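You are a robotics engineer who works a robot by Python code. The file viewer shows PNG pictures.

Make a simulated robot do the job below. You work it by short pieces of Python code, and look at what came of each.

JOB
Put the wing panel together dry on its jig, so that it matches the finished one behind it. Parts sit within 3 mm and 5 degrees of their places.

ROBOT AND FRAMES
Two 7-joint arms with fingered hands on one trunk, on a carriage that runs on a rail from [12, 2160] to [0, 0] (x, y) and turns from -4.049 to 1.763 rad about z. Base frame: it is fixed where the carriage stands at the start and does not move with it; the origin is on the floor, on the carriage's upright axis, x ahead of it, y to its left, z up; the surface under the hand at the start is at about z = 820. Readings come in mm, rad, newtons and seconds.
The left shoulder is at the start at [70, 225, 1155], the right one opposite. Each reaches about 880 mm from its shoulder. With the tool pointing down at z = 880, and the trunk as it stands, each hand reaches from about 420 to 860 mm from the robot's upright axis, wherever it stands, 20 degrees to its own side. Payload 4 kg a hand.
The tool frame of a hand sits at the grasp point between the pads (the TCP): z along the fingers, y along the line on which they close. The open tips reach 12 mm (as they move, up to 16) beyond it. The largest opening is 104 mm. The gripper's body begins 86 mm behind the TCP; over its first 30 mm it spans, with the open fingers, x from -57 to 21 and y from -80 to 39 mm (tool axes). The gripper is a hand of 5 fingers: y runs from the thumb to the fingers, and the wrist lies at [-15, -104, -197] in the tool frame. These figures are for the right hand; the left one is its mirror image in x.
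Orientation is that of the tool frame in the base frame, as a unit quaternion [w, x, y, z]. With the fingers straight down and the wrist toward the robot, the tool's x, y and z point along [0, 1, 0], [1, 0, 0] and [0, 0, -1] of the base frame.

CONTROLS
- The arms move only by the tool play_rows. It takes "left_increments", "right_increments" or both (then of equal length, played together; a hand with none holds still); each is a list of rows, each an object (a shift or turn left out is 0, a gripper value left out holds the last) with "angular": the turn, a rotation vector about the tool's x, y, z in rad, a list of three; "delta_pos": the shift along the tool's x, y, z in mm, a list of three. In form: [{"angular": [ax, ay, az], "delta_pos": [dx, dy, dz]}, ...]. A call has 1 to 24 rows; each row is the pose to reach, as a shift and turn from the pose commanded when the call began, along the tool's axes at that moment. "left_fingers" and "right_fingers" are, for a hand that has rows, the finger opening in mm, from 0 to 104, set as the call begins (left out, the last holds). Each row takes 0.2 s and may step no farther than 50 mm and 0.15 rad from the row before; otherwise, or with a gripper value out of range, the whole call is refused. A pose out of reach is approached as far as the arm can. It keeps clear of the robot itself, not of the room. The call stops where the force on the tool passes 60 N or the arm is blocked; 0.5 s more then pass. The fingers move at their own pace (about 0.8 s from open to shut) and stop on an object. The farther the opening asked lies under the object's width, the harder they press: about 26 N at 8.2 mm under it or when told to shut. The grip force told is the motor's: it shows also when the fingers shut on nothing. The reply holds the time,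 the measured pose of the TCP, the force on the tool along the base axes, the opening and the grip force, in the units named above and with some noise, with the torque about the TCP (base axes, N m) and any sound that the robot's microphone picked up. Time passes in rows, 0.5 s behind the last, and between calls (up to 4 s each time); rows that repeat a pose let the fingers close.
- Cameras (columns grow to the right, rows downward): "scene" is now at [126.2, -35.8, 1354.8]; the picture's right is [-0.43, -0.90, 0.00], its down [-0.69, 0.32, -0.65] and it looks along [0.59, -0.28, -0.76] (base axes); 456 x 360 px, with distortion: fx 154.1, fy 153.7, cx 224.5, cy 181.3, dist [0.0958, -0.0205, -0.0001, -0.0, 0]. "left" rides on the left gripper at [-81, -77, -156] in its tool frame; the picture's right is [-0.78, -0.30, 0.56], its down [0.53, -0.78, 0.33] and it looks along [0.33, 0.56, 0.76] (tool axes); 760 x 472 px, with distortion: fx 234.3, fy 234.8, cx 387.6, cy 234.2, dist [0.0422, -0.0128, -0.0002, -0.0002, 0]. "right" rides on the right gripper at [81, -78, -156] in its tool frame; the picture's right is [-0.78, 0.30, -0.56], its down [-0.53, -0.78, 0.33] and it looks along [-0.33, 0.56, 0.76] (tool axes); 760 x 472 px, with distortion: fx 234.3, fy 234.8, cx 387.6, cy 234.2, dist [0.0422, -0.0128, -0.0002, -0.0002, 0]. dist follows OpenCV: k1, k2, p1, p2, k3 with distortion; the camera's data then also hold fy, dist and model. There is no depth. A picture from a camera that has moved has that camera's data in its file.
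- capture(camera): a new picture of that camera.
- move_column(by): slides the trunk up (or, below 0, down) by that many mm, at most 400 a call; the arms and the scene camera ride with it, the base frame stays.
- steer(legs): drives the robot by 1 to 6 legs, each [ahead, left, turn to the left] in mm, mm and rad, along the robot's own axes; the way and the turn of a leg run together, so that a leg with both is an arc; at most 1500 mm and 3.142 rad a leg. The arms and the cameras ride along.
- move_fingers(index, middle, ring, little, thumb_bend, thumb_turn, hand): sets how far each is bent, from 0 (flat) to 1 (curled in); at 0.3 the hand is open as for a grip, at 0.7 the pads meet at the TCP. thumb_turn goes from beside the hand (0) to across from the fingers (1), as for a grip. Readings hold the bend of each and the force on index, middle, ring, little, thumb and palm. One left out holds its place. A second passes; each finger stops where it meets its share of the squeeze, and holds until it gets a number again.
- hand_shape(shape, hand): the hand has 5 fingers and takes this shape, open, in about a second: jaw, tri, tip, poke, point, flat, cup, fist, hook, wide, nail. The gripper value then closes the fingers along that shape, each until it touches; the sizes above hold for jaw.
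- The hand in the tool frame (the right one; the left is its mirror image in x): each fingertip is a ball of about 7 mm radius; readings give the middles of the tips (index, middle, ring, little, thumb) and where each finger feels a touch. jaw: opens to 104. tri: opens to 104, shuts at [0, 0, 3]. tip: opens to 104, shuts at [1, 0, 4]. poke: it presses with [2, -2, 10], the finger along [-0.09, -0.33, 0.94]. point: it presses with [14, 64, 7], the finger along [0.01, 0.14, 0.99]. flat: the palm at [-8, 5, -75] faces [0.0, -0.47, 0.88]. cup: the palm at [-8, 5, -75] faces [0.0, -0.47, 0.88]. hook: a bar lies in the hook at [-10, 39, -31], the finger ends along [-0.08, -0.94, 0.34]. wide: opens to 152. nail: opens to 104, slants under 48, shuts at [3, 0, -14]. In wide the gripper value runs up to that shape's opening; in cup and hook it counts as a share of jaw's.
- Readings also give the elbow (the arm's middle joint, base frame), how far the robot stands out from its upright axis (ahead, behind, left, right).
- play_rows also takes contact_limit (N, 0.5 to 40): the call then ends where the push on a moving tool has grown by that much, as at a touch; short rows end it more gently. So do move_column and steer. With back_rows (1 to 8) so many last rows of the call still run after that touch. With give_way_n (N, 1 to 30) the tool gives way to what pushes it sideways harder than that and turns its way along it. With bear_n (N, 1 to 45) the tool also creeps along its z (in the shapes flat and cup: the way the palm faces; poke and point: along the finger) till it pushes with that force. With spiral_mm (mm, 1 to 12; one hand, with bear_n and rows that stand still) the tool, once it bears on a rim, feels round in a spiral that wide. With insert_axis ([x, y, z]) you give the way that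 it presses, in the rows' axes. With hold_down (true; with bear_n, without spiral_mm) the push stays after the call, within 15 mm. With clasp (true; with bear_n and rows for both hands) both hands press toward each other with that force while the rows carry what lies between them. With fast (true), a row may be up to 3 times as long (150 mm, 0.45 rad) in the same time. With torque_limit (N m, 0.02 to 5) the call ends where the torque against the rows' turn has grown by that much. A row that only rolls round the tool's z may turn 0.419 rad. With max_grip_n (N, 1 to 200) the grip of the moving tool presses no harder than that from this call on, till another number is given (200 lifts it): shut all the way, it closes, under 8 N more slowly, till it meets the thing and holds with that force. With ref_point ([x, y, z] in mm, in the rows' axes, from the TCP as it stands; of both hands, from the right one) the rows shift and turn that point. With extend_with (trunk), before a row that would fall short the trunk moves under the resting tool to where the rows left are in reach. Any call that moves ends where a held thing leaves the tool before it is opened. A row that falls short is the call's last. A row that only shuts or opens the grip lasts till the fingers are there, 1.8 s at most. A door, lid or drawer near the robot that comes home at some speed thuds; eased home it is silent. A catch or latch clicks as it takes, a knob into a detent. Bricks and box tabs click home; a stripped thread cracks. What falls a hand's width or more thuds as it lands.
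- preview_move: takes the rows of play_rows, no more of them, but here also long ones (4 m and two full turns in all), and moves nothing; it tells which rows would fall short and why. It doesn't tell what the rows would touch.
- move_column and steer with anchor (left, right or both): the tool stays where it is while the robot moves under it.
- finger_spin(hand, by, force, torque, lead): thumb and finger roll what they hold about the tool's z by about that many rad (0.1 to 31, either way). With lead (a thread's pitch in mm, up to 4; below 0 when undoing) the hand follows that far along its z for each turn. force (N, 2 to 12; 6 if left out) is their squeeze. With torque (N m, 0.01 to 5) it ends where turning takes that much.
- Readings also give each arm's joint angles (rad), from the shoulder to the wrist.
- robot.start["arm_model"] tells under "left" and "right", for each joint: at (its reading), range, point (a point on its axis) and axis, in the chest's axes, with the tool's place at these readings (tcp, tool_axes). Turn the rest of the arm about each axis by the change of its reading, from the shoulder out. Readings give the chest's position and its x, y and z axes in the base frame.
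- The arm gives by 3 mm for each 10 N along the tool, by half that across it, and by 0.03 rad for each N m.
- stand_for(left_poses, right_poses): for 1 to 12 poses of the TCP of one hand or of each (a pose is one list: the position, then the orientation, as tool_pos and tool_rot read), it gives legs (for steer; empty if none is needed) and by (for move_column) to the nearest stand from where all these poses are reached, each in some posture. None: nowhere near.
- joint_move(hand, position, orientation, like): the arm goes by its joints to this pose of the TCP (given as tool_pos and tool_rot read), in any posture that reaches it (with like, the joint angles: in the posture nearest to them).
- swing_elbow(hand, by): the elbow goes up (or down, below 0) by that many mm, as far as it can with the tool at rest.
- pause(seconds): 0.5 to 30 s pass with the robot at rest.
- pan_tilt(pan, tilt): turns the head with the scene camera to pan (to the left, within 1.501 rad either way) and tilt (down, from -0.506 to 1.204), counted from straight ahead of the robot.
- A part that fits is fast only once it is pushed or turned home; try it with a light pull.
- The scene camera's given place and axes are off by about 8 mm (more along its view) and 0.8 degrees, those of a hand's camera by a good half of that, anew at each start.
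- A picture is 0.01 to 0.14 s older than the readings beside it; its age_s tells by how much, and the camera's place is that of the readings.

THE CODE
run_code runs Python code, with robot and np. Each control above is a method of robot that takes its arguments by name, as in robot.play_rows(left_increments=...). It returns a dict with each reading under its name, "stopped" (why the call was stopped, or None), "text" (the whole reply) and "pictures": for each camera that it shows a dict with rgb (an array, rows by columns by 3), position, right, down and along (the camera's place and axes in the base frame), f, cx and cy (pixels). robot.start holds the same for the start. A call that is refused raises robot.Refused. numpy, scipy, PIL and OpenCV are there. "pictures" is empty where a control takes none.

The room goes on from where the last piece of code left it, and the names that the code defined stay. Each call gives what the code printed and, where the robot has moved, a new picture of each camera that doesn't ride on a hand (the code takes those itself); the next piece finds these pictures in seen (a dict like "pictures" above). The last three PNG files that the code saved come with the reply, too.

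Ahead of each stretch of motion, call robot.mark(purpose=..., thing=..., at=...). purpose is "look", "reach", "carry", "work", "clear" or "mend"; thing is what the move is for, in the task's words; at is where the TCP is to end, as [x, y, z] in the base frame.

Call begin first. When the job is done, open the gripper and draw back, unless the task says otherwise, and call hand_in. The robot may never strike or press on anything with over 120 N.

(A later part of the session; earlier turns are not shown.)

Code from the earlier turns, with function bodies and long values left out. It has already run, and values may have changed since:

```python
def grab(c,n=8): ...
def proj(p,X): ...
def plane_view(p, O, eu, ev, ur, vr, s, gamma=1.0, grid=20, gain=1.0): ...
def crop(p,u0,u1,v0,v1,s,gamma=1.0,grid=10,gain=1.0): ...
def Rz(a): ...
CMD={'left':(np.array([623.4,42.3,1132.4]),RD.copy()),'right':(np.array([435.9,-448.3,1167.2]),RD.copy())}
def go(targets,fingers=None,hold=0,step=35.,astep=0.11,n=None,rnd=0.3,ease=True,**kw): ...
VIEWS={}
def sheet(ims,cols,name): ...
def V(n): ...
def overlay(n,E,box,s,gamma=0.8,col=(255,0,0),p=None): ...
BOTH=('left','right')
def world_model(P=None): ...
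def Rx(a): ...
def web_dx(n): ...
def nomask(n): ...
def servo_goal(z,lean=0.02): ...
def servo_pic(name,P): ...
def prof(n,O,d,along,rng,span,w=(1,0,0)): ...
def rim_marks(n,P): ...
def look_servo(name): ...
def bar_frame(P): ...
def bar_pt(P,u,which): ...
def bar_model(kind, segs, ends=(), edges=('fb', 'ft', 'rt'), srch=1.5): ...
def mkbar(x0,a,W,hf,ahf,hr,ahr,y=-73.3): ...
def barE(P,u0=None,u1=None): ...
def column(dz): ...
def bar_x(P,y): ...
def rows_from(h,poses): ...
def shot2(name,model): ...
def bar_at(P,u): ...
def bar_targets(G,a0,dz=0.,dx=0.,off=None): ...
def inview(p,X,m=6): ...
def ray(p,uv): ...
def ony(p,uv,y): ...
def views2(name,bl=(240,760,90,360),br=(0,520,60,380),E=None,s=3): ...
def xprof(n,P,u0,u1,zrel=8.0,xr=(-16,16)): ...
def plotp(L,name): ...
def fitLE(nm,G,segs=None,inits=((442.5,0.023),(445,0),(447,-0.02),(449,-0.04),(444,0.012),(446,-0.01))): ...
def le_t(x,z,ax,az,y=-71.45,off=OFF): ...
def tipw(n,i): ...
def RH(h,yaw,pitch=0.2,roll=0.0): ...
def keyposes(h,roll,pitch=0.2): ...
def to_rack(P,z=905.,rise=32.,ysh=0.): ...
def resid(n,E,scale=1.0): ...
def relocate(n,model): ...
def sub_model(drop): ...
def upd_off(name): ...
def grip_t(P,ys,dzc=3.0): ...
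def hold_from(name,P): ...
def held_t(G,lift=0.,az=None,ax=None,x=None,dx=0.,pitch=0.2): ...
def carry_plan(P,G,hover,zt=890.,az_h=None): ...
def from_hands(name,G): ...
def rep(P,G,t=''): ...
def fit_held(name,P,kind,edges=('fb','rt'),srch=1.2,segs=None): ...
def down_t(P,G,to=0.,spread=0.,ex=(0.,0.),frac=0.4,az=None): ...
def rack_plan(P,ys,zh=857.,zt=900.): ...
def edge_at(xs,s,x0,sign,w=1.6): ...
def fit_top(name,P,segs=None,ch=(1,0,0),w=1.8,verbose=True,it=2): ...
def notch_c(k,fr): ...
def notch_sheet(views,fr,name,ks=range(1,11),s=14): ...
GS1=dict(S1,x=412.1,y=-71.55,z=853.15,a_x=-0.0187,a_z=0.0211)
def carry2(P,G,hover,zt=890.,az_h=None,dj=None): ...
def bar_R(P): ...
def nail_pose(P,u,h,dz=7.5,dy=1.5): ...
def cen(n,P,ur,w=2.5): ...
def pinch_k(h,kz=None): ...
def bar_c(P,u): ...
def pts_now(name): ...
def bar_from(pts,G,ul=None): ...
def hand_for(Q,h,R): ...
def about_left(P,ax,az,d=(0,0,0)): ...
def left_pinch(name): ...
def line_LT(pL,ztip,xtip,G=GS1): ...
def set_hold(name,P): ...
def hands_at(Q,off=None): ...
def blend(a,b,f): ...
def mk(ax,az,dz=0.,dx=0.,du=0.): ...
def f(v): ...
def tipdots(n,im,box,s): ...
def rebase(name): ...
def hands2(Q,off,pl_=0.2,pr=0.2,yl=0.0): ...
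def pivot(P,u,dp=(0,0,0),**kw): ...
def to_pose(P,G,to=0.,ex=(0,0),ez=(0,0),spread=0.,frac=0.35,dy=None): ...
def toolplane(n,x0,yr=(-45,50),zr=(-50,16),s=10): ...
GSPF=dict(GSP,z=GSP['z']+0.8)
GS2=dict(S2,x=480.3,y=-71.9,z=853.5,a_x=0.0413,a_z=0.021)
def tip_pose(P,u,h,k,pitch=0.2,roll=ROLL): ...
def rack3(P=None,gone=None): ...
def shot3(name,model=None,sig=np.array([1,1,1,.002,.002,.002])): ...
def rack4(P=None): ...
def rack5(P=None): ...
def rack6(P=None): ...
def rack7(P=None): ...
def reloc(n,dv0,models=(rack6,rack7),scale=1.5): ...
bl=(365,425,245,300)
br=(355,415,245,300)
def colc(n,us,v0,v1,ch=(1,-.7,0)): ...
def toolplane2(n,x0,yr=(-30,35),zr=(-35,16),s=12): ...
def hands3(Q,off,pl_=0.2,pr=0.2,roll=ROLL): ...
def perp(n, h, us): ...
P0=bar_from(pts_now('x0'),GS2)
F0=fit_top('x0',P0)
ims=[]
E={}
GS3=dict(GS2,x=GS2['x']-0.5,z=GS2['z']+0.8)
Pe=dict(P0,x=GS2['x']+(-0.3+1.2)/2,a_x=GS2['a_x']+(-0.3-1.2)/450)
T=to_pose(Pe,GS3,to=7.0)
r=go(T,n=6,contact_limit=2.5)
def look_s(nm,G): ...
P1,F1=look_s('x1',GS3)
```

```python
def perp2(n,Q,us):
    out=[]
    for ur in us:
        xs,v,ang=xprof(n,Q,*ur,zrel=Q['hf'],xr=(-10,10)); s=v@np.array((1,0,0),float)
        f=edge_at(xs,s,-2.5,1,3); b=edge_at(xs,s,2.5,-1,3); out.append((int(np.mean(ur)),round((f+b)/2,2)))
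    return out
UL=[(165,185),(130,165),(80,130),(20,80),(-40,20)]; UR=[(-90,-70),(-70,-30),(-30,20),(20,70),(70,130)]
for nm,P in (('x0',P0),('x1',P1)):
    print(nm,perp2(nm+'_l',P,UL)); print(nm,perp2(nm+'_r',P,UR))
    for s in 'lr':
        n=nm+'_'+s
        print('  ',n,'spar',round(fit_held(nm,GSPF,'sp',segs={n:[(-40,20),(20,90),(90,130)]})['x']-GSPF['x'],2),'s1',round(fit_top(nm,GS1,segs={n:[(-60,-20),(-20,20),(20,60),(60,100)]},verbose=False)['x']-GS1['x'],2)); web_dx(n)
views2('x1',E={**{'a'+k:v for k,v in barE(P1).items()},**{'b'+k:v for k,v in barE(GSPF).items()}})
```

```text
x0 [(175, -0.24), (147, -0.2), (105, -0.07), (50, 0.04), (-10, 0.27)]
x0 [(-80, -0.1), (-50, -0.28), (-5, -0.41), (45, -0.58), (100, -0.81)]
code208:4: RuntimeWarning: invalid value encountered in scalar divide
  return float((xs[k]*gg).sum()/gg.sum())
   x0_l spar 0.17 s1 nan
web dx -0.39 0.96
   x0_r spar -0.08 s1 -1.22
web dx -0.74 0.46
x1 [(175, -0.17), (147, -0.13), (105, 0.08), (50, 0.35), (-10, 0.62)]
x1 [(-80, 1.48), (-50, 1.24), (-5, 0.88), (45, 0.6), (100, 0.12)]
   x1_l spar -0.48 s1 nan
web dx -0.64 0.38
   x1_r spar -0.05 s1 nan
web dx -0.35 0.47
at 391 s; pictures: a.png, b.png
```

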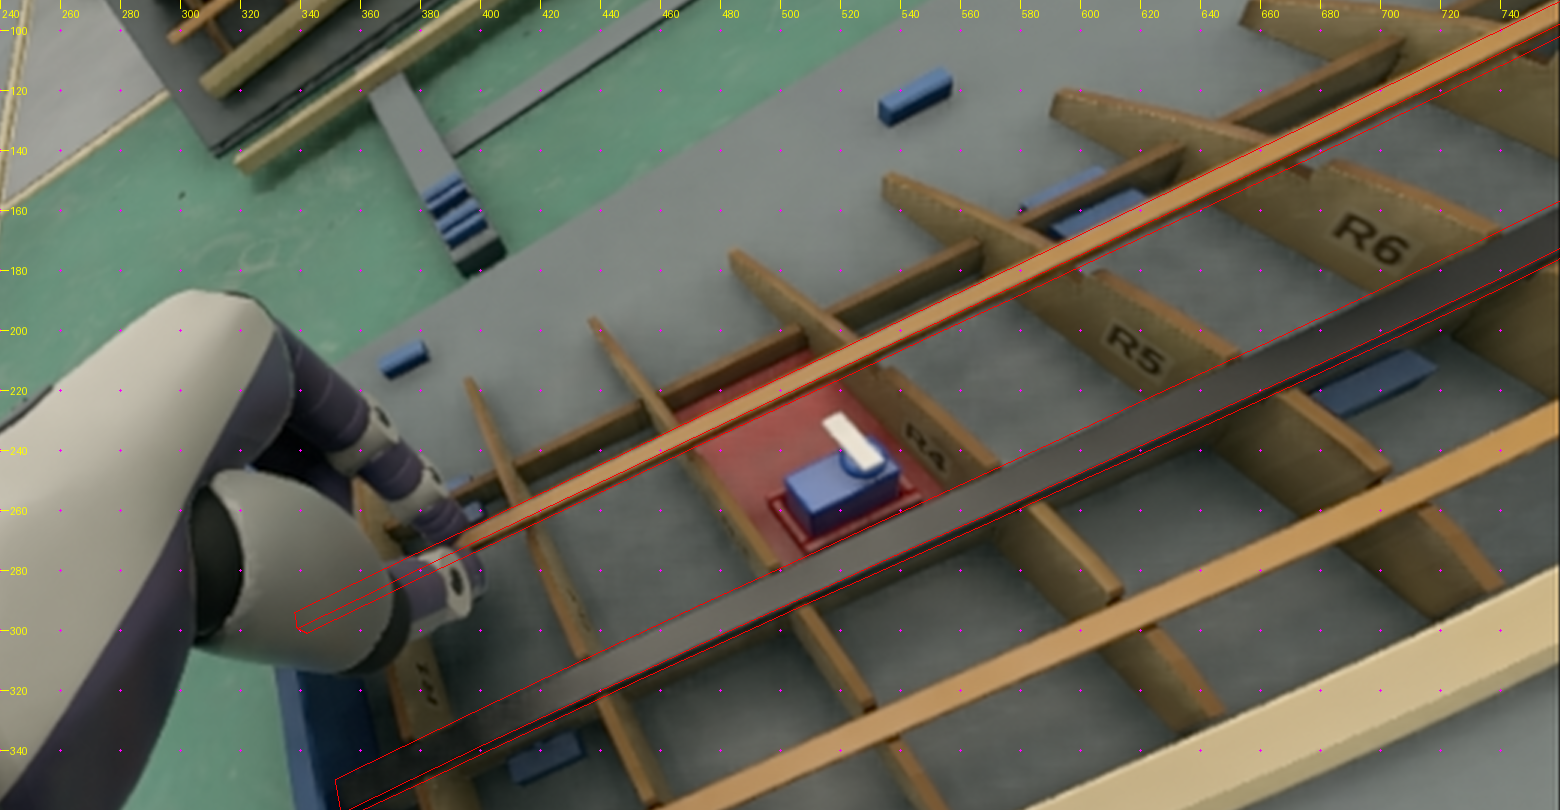

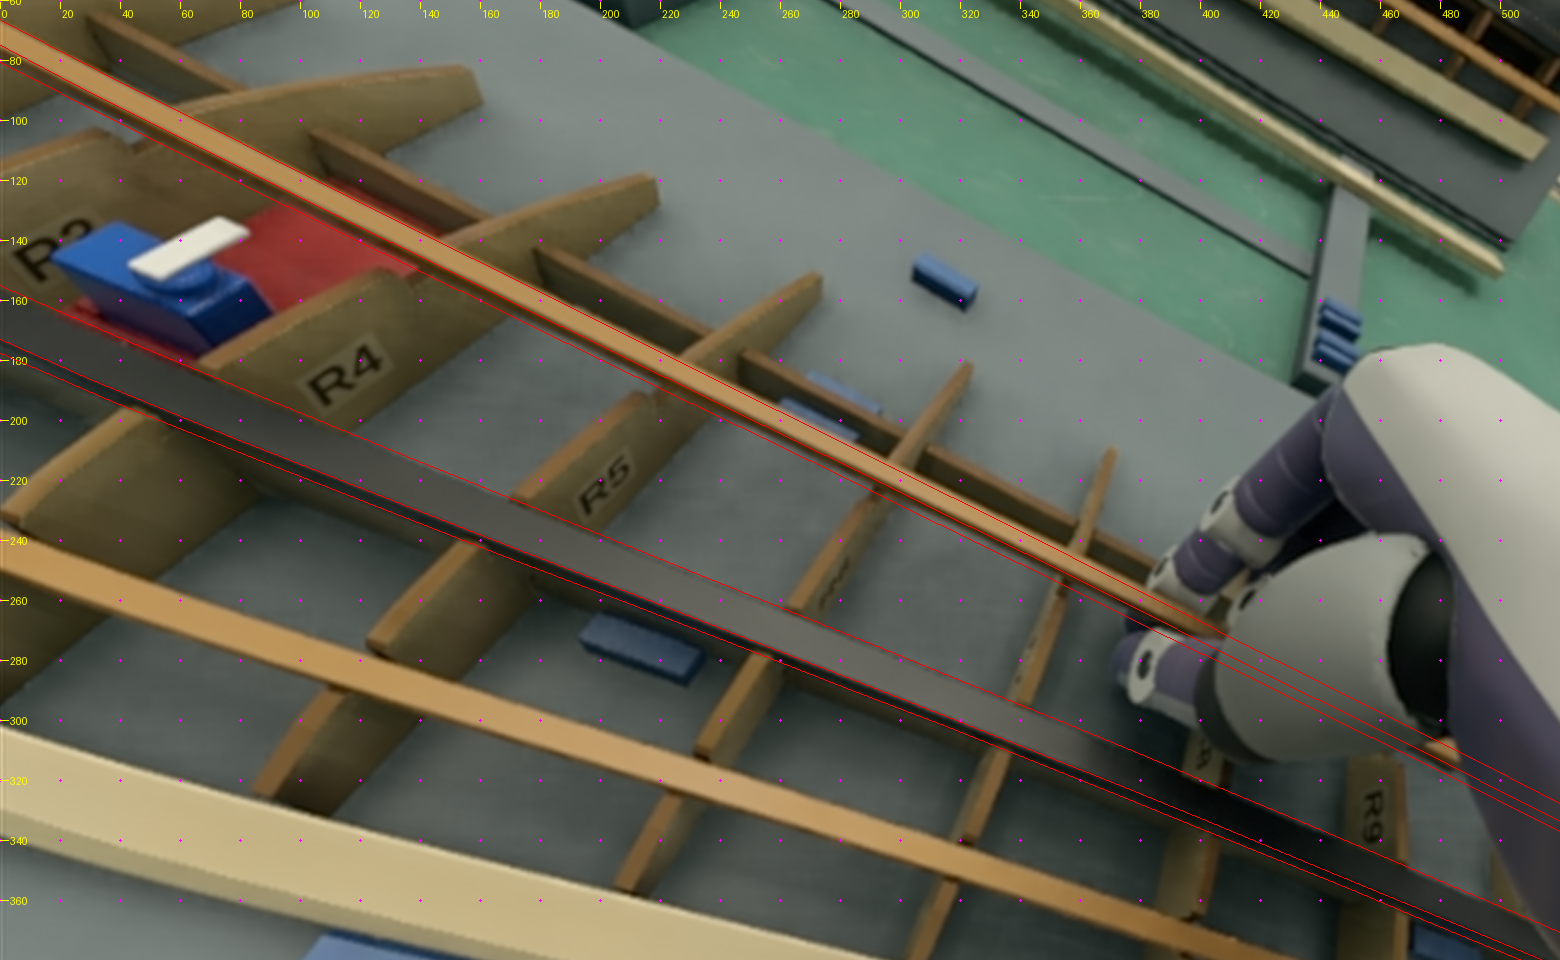

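```python
P2,F2=look_s('x2',GS3)
print(perp2('x2_l',P2,UL)); print(perp2('x2_r',P2,UR))
sheet([crop(V(n),440,520,280,345,8,gamma=0.6) for n in ('y8_r','x0_r','x2_r')]+[crop(V(n),345,425,235,300,8,gamma=0.6) for n in ('y8_r','x0_r','x2_r')],3,'b.png')
g=grab('scene',20); E=barE(P2)
VIEWS['sc']=g; print(g['position'])
c=np.ravel(proj(g,bar_c(P2,-247)));print(c)
crop(g,int(c[0])-30,int(c[0])+30,int(c[1])-22,int(c[1])+22,18,gamma=0.8).save('c.png')
```

```text
x2 left cam in tool [ -81.3  -76.5 -156.2] cam-cmd [ -81.8  -77.1 -157.5] [0.6703 0.6757 2.5118]
x2 right cam in tool [  82.3  -77.7 -154.6] cam-cmd [  81.9  -77.8 -154.7] [ 0.6694 -0.6729 -2.5065]
x2_l dv [ 0.3  1.1 -0.7] [-0.5  1.1 -1.1] tool [486.48 126.04 873.87] -cmd [-0.25 -0.83  1.89] [-0.0028 -0.0038  0.0027] edges 21 med 0.17
x2_r dv [0.9 0.5 0.1] [-0.6  2.8  2.2] tool [ 476.83 -173.49  851.37] -cmd [ 0.51  0.73 -1.1 ] [ 0.0023 -0.0009  0.0055] edges 20 med 0.19
hands dx root/tip -0.68 1.18 dz root/tip 8.1 5.4 dy 0.3
x 480.79 a 0.0311 res [-0.2  -0.18 -0.01  0.08  0.18  0.08  0.1  -0.04] W [5.2 5.  5.2 5.2 5.3 5.1 5.3 5.1]
fit dx root/tip -1.31 3.30 dz root/tip 8.1 5.4 dy 0.3
[(175, -0.17), (147, -0.13), (105, 0.07), (50, 0.35), (-10, 0.62)]
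[(-80, 1.47), (-50, 1.23), (-5, 0.87), (45, 0.59), (100, 0.1)]
[ 126.3  -35.9 1395.3]
[248.87271093 186.02520149]
at 391 s; pictures: a.png, b.png, c.png
```

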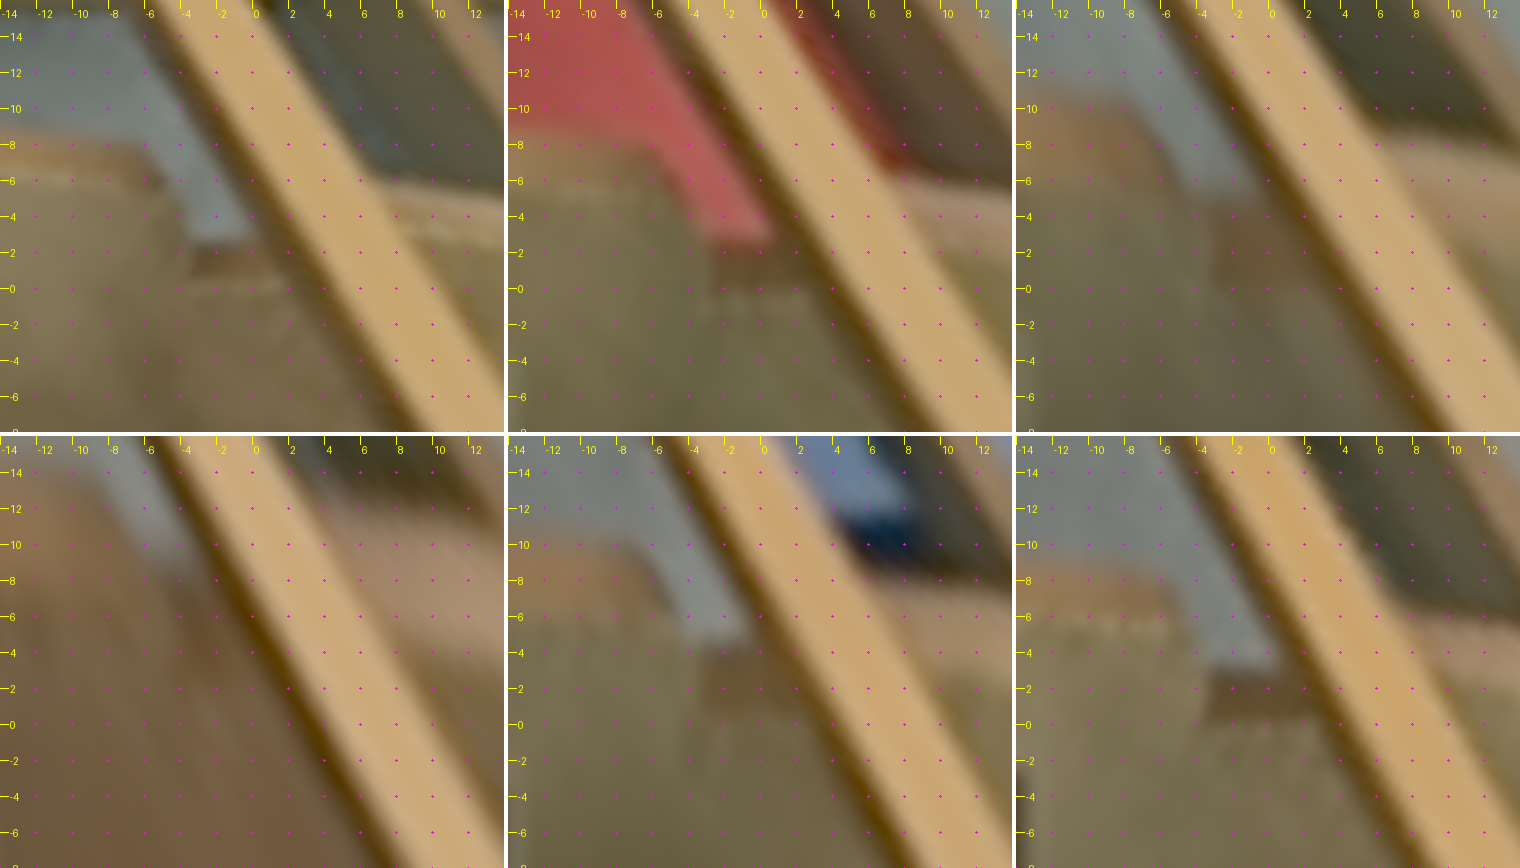

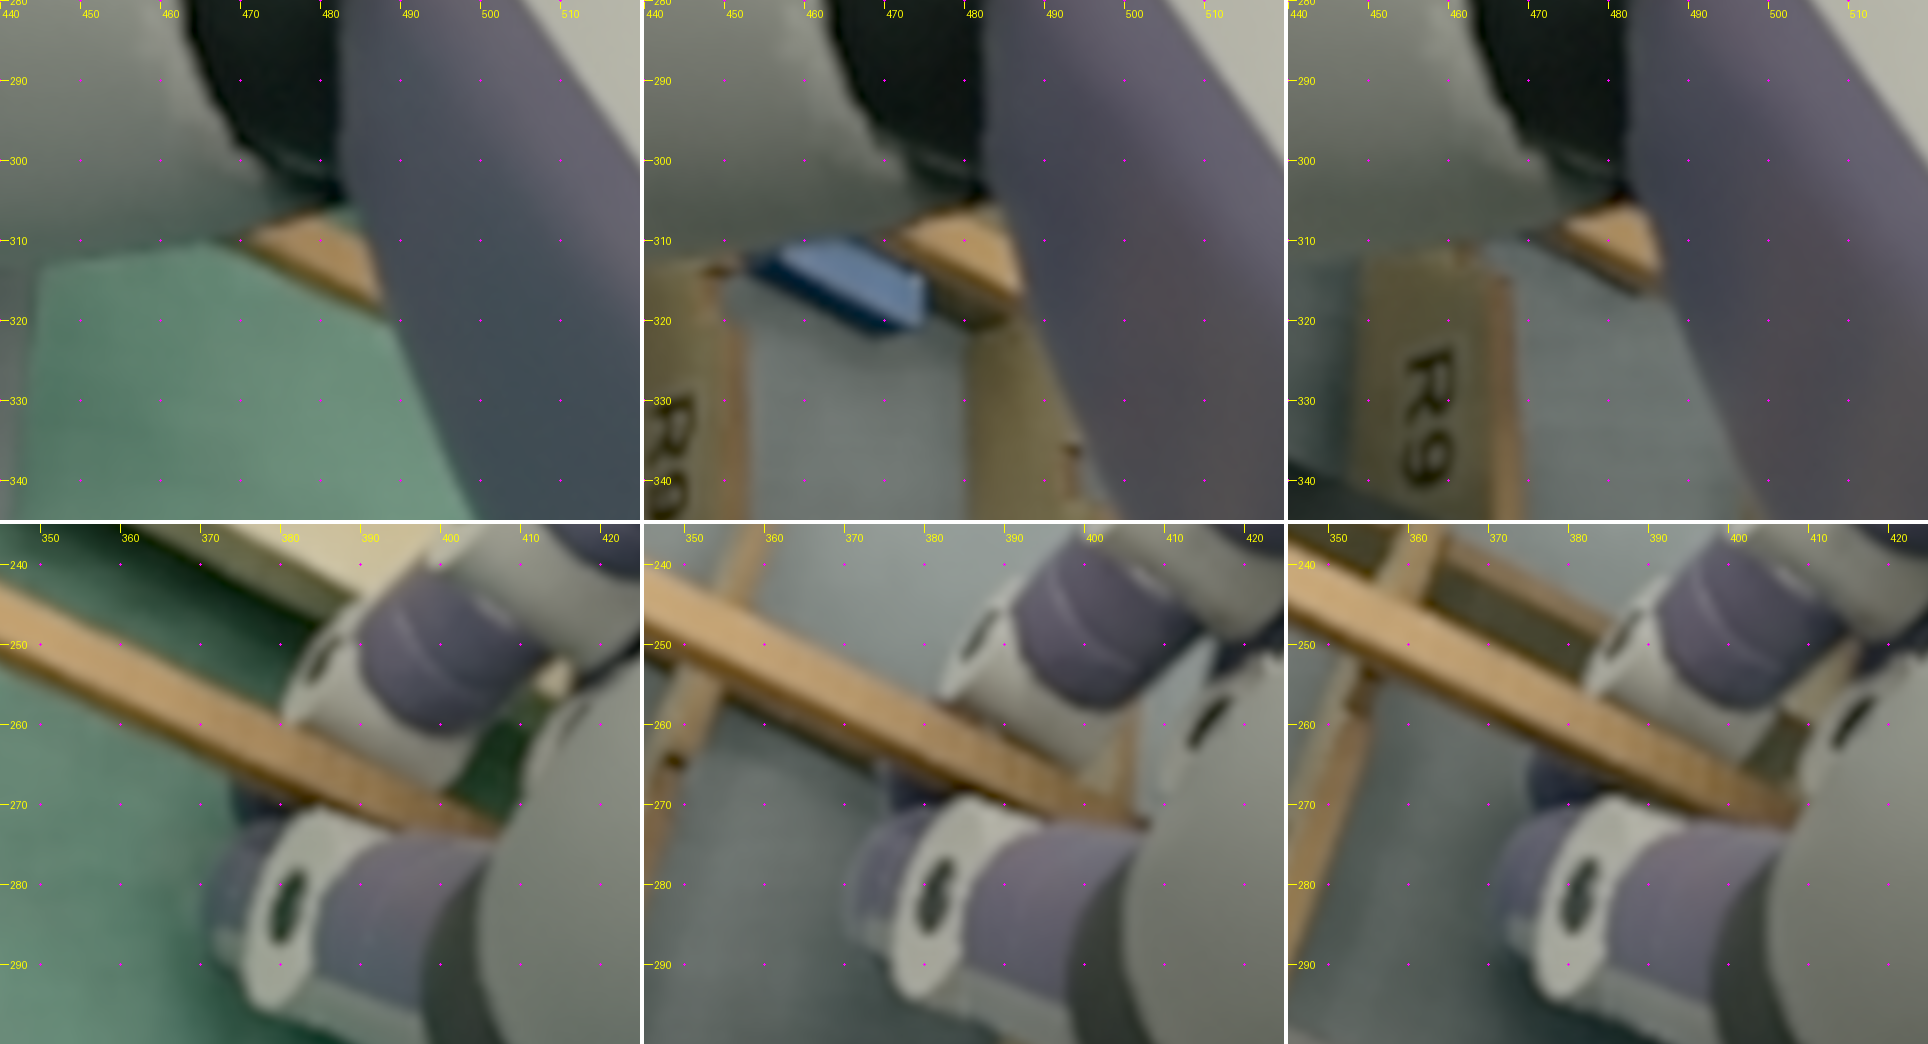

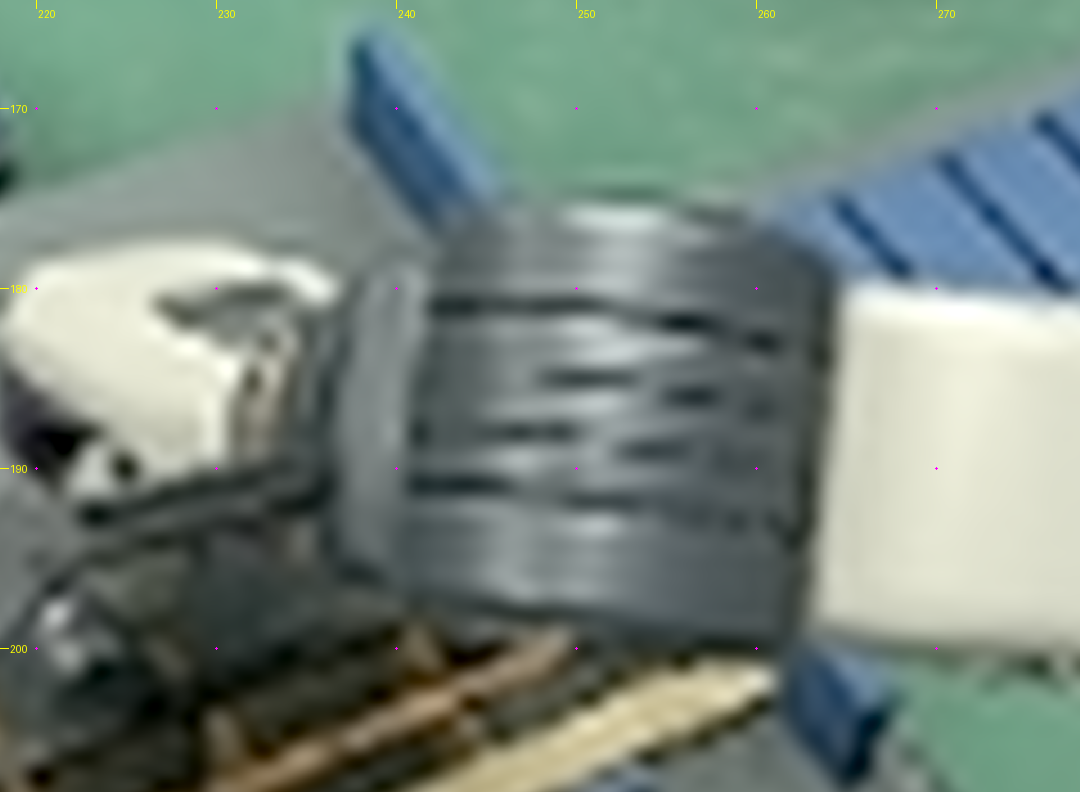

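```python
Rl=Rz(-0.003)@Rx(-0.004)@CMD['left'][1]; Rr=CMD['right'][1]
pL,pR=CMD['left'][0],CMD['right'][0]
T={'left':[(pL+[0.55,0,-1.0],Rl),(pL+[0.55,0,-5.5],Rl)],'right':[(pR+[-1.6,0,0],Rr),(pR+[-1.6,0,-2.5],Rr)]}
r=go(T,n=7,contact_limit=2.0,ease=False)
for h in BOTH: print(h,r[h+'_fingertips'][0],r[h+'_fingertips'][4],r.get(h+'_touch'))
P3,F3=look_s('x3',GS3)
print(perp2('x3_l',P3,UL)); print(perp2('x3_r',P3,UR))
```

```text
t 392.2 stopped: None
  left [487.3, 127.7, 865.8] cmd [487.3 126.9 866.5] rot [ 0.    -0.002  0.005] F [0.4, -0.1, -0.3] T [0.03, 0.03, 0.01] gap 0.3 grip 7.9 ff [7.1, 0.0, 0.1, 0.0, 6.8, 0.1]
  right [474.7, -174.2, 849.1] cmd [ 474.7 -174.2  850. ] rot [0.001 0.002 0.002] F [-0.6, 0.5, -0.8] T [0.03, 0.0, 0.03] gap 0.1 grip 1.6 ff [0.0, 0.1, 0.0, 0.1, 0.1, 0.0]
  * left_touch [[-1.9, 2.7, 4.1], None, None, None, [-1.1, -2.0, 3.3]]
left [-1.8, 7.2, 4.2] [-1.2, -7.5, 3.5] [[-1.9, 2.7, 4.1], None, None, None, [-1.1, -2.0, 3.3]]
right [1.9, 4.9, 3.6] [0.0, -6.9, 3.3] None
x3 left cam in tool [ -81.9  -78.  -156.5] cam-cmd [ -81.5  -78.1 -155.6] [0.6772 0.6749 2.5098]
x3 right cam in tool [  81.7  -77.5 -156.5] cam-cmd [  81.3  -77.3 -155.9] [ 0.6686 -0.6726 -2.5051]
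x3_l dv [-0.6  1.1 -0.8] [0.3 0.1 1.5] tool [486.19 127.47 866.95] -cmd [-1.09  0.6   0.47] [ 0.0001 -0.004   0.0058] edges 21 med 0.15
x3_r dv [0.4 0.8 0.6] [0.7 2.3 0.9] tool [ 475.38 -174.18  849.16] -cmd [ 0.65  0.04 -0.81] [ 0.0022 -0.0002  0.0052] edges 22 med 0.19
hands dx root/tip -0.91 -0.66 dz root/tip 0.7 5.1 dy 0.6
x 481.84 a 0.0229 res [-0.19 -0.24 -0.08  0.04  0.11  0.2   0.11  0.04] W [5.3 5.3 5.4 5.2 5.2 5.3 5.2 5.1]
fit dx root/tip -2.10 6.17 dz root/tip 0.7 5.1 dy 0.6
[(175, -0.09), (147, 0.17), (105, 0.88), (50, 1.73), (-10, 2.87)]
[(-80, 0.13), (-50, 3.39), (-5, 3.07), (45, 2.13), (100, 1.09)]
at 392 s; pictures: scene, a.png, b.png
```

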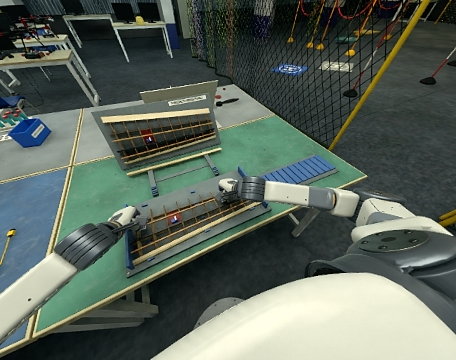

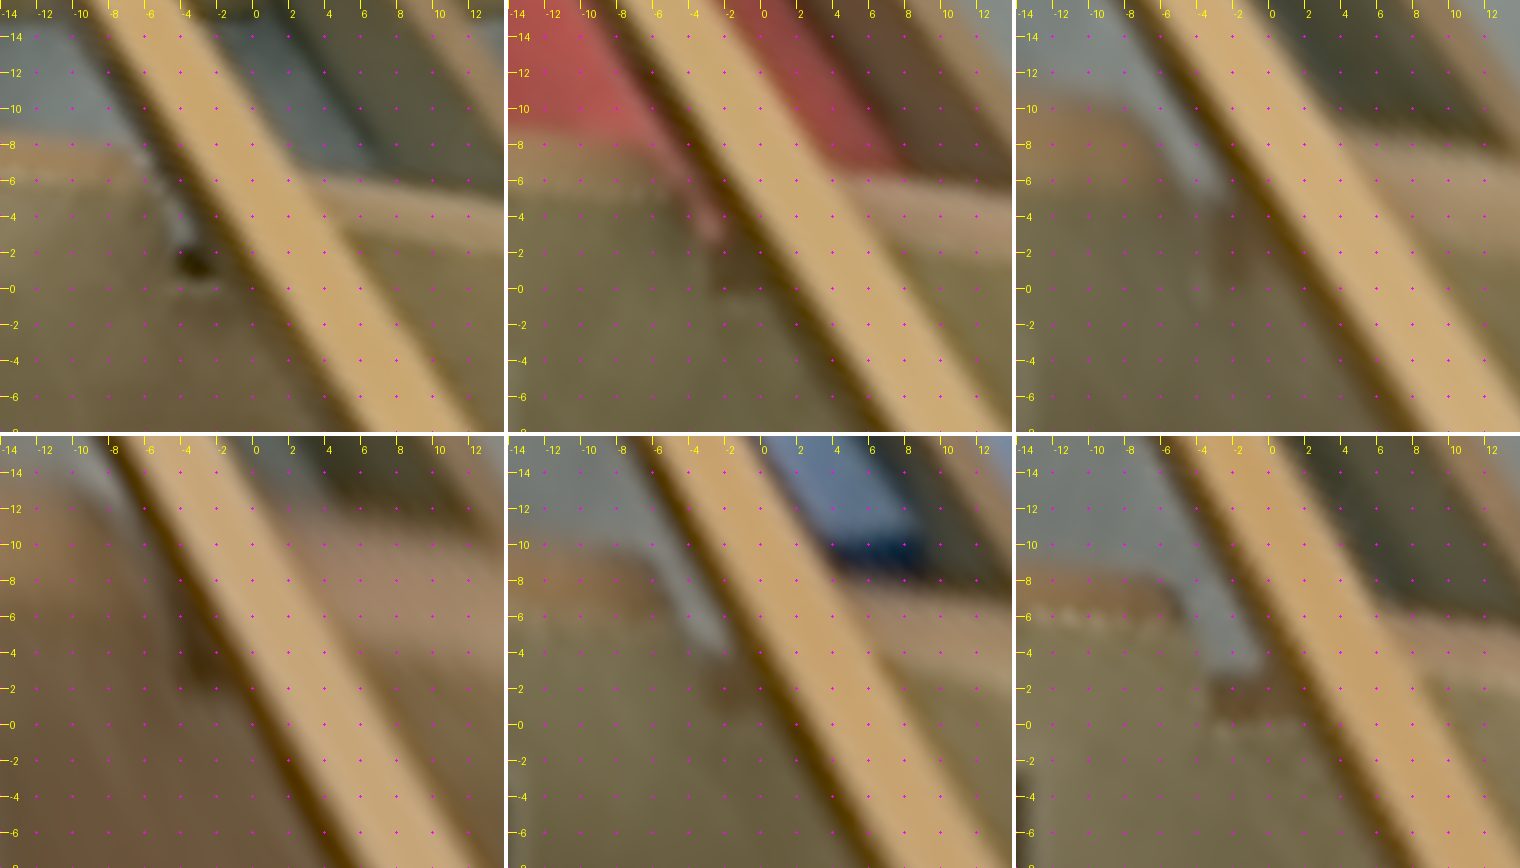

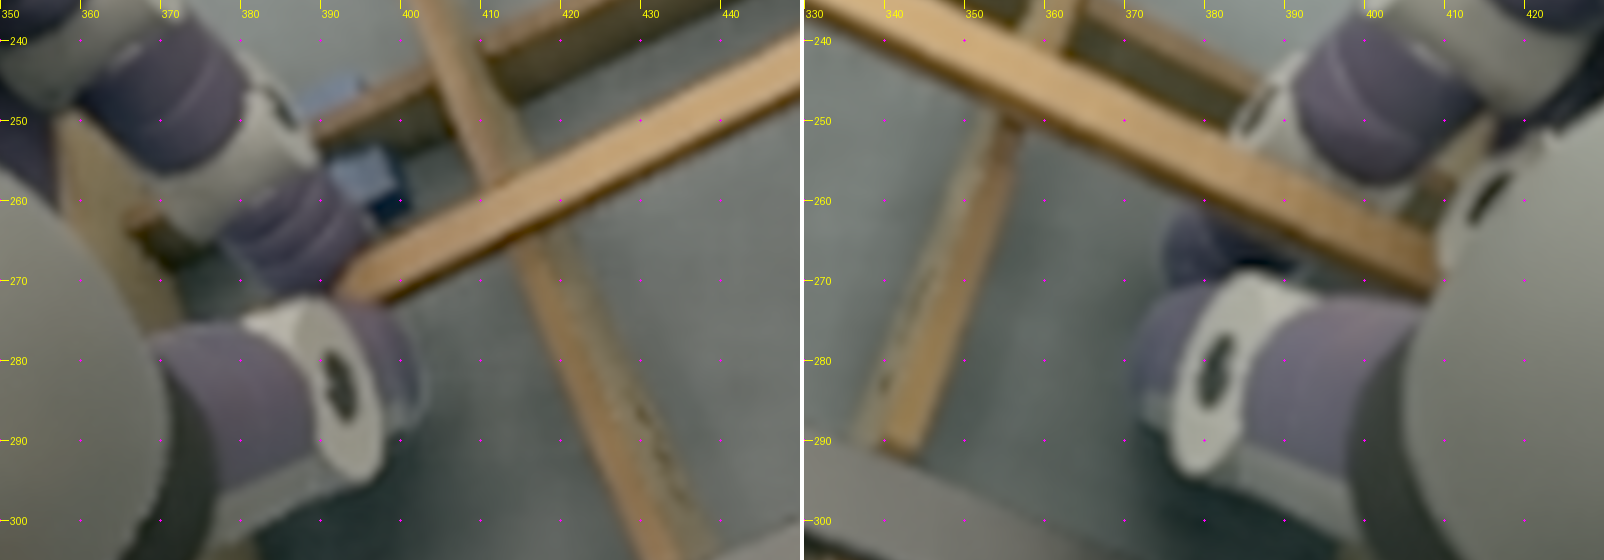

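```python
pR=CMD['right'][0]
robot.mark(purpose='work',thing='rear stringer',at=[float(v) for v in pR+[-2.5,0,0]])
r=go({'right':[(pR+[-2.5,0,0],CMD['right'][1])]},n=4,hold=1,contact_limit=2.0,ease=False)
for h in BOTH: print(h,r[h+'_fingertips'][0],r[h+'_fingertips'][4],r.get(h+'_touch'))
def fline(nm,G=GS3):
    out={}
    for s,U in (('l',UL),('r',UR)):
        n=nm+'_'+s; L=[]
        for ur in U:
            xs,v,ang=xprof(n,G,*ur,zrel=G['hf'],xr=(-12,16)); sg=v@np.array((1,0,0),float)
            k=np.convolve(sg,np.ones(int(4/(xs[1]-xs[0])))/int(4/(xs[1]-xs[0])),'same'); c=xs[np.argmax(k)]
            f=edge_at(xs,sg,c-2.5,1,1.8); b=edge_at(xs,sg,c+2.5,-1,1.8); L.append((int(np.mean(ur)),round((f+b)/2,2)))
        out[s]=L; print(nm,s,L)
    return out
P4,F4=look_s('x4',GS3)
for nm in ('x2','x3','x4'): fline(nm)
```

```text
t 393.4 stopped: None
  right [472.5, -174.1, 850.1] cmd [ 472.2 -174.2  850. ] rot [0.001 0.002 0.002] F [-0.7, -0.8, 0.4] T [0.03, -0.03, 0.01] gap 0.1 grip 2.0 ff [0.3, 0.0, 0.0, 0.1, 0.0, 0.0]
  * left_touch [[-2.2, 3.2, 4.6], None, None, None, [-0.7, -1.8, 3.2]]
left [-1.8, 7.2, 4.2] [-1.2, -7.5, 3.5] [[-2.2, 3.2, 4.6], None, None, None, [-0.7, -1.8, 3.2]]
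right [1.9, 4.9, 3.6] [0.0, -6.9, 3.3] None
x4 left cam in tool [ -81.9  -78.1 -156.5] cam-cmd [ -81.5  -78.  -155.6] [0.6772 0.6751 2.5098]
x4 right cam in tool [  81.9  -77.3 -154.7] cam-cmd [  81.8  -76.8 -155.1] [ 0.6676 -0.6706 -2.5071]
x4_l dv [-0.5  1.3 -0.6] [-0.4  0.1  1.2] tool [486.34 127.52 866.73] -cmd [-0.94  0.65  0.25] [ 0.0001 -0.0047  0.0053] edges 19 med 0.13
x4_r dv [0.1 0.7 0.3] [-1.  -0.3  1. ] tool [ 473.4  -173.41  848.67] -cmd [ 1.17  0.81 -1.3 ] [ 0.0016 -0.0009  0.0037] edges 23 med 0.17
hands dx root/tip -0.54 -3.54 dz root/tip 0.5 4.5 dy 1.0
x 480.34 a 0.0314 res [-0.3  -0.17 -0.06 -0.04  0.2   0.14  0.08  0.15] W [5.2 5.4 5.2 5.1 5.4 5.2 5.2 5.2]
fit dx root/tip -1.68 2.76 dz root/tip 0.5 4.5 dy 1.0
x2 l [(175, 3.74), (147, 3.84), (105, 4.06), (50, 4.37), (-10, 4.62)]
x2 r [(-80, 6.05), (-50, 5.77), (-5, 5.45), (45, 5.11), (100, 4.57)]
x3 l [(175, -0.32), (147, 0.08), (105, 1.07), (50, 2.31), (-10, 3.76)]
x3 r [(-80, 6.18), (-50, 5.52), (-5, 4.34), (45, 2.92), (100, 1.42)]
x4 l [(175, -0.6), (147, -0.24), (105, 0.27), (50, 0.95), (-10, 1.82)]
x4 r [(-80, 3.65), (-50, 3.2), (-5, 2.35), (45, 1.5), (100, 0.68)]
at 393 s; pictures: scene, a.png, b.png
```

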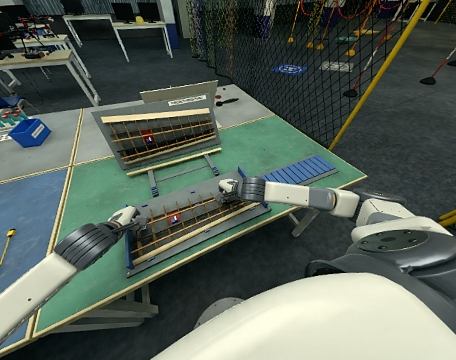

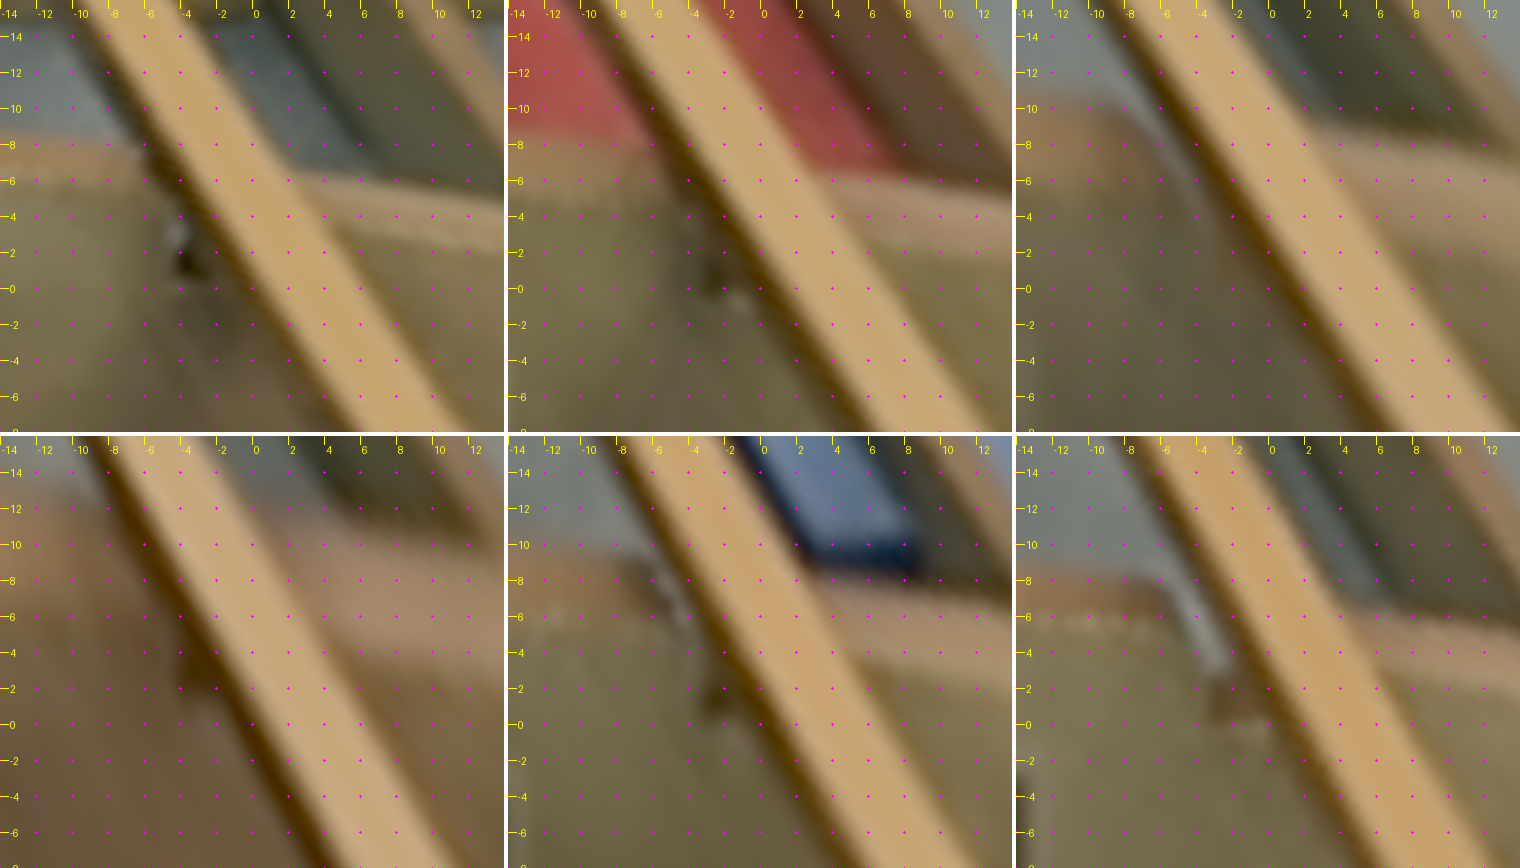

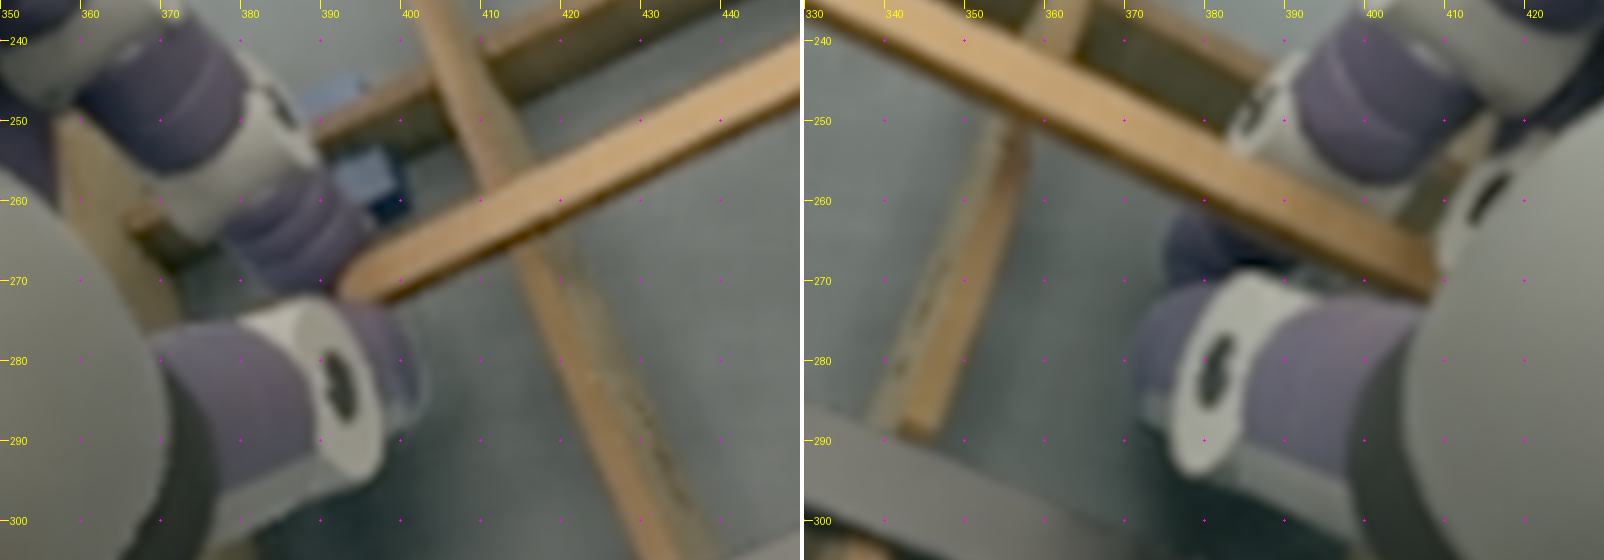

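```python
pR=CMD['right'][0]
r=go({'right':[(pR+[0.0,0,-3.0],CMD['right'][1])]},n=4,hold=1,contact_limit=2.0,ease=False)
for h in BOTH: print(h,r[h+'_fingertips'][0],r[h+'_fingertips'][4],r.get(h+'_touch'))
P5,F5=look_s('x5',GS3); fline('x5');
```

```text
t 394.6 stopped: None
  right [474.3, -173.9, 847.0] cmd [ 472.2 -174.2  847. ] rot [0.001 0.002 0.002] F [-0.3, 1.1, 0.3] T [0.04, 0.0, -0.02] gap 0.1 grip 1.4 ff [0.3, 0.0, 0.1, 0.1, 0.0, 0.0]
  * left_touch [[-2.3, 3.4, 3.8], None, None, None, [-0.5, -2.1, 3.7]]
left [-1.8, 7.2, 4.2] [-1.2, -7.5, 3.5] [[-2.3, 3.4, 3.8], None, None, None, [-0.5, -2.1, 3.7]]
right [1.9, 4.9, 3.6] [0.0, -6.9, 3.3] None
x5 left cam in tool [ -82.1  -77.9 -156.5] cam-cmd [ -81.4  -78.1 -155.7] [0.677  0.6752 2.5098]
x5 right cam in tool [  79.5  -79.2 -156.5] cam-cmd [  79.6  -76.9 -156.5] [ 0.6662 -0.6714 -2.5068]
x5_l dv [-0.5  1.1 -0.6] [ 0.1 -0.2  1.3] tool [486.32 127.49 866.73] -cmd [-0.95  0.62  0.25] [-0.0002 -0.0041  0.0053] edges 19 med 0.13
x5_r dv [-1.5 -0.1 -0.1] [-0.2 -0.8  1.2] tool [ 473.15 -173.97  846.66] -cmd [ 0.93  0.25 -0.31] [ 0.0018 -0.0008  0.0041] edges 24 med 0.16
hands dx root/tip -0.55 -3.86 dz root/tip 0.7 1.7 dy 0.7
x 480.11 a 0.0406 res [ 0.63  0.5   0.14 -0.78 -1.72  0.78  0.56 -0.12] W [5.1 5.3 5.7 5.1 6.6 5.  5.2 5.2]
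fit dx root/tip 0.16 0.46 dz root/tip 0.7 1.7 dy 0.7
x5 l [(175, -0.51), (147, -0.24), (105, 0.33), (50, 1.05), (-10, 2.02)]
x5 r [(-80, 3.76), (-50, 3.29), (-5, 2.47), (45, 1.57), (100, 0.71)]
at 395 s; pictures: scene, a.png, b.png
```

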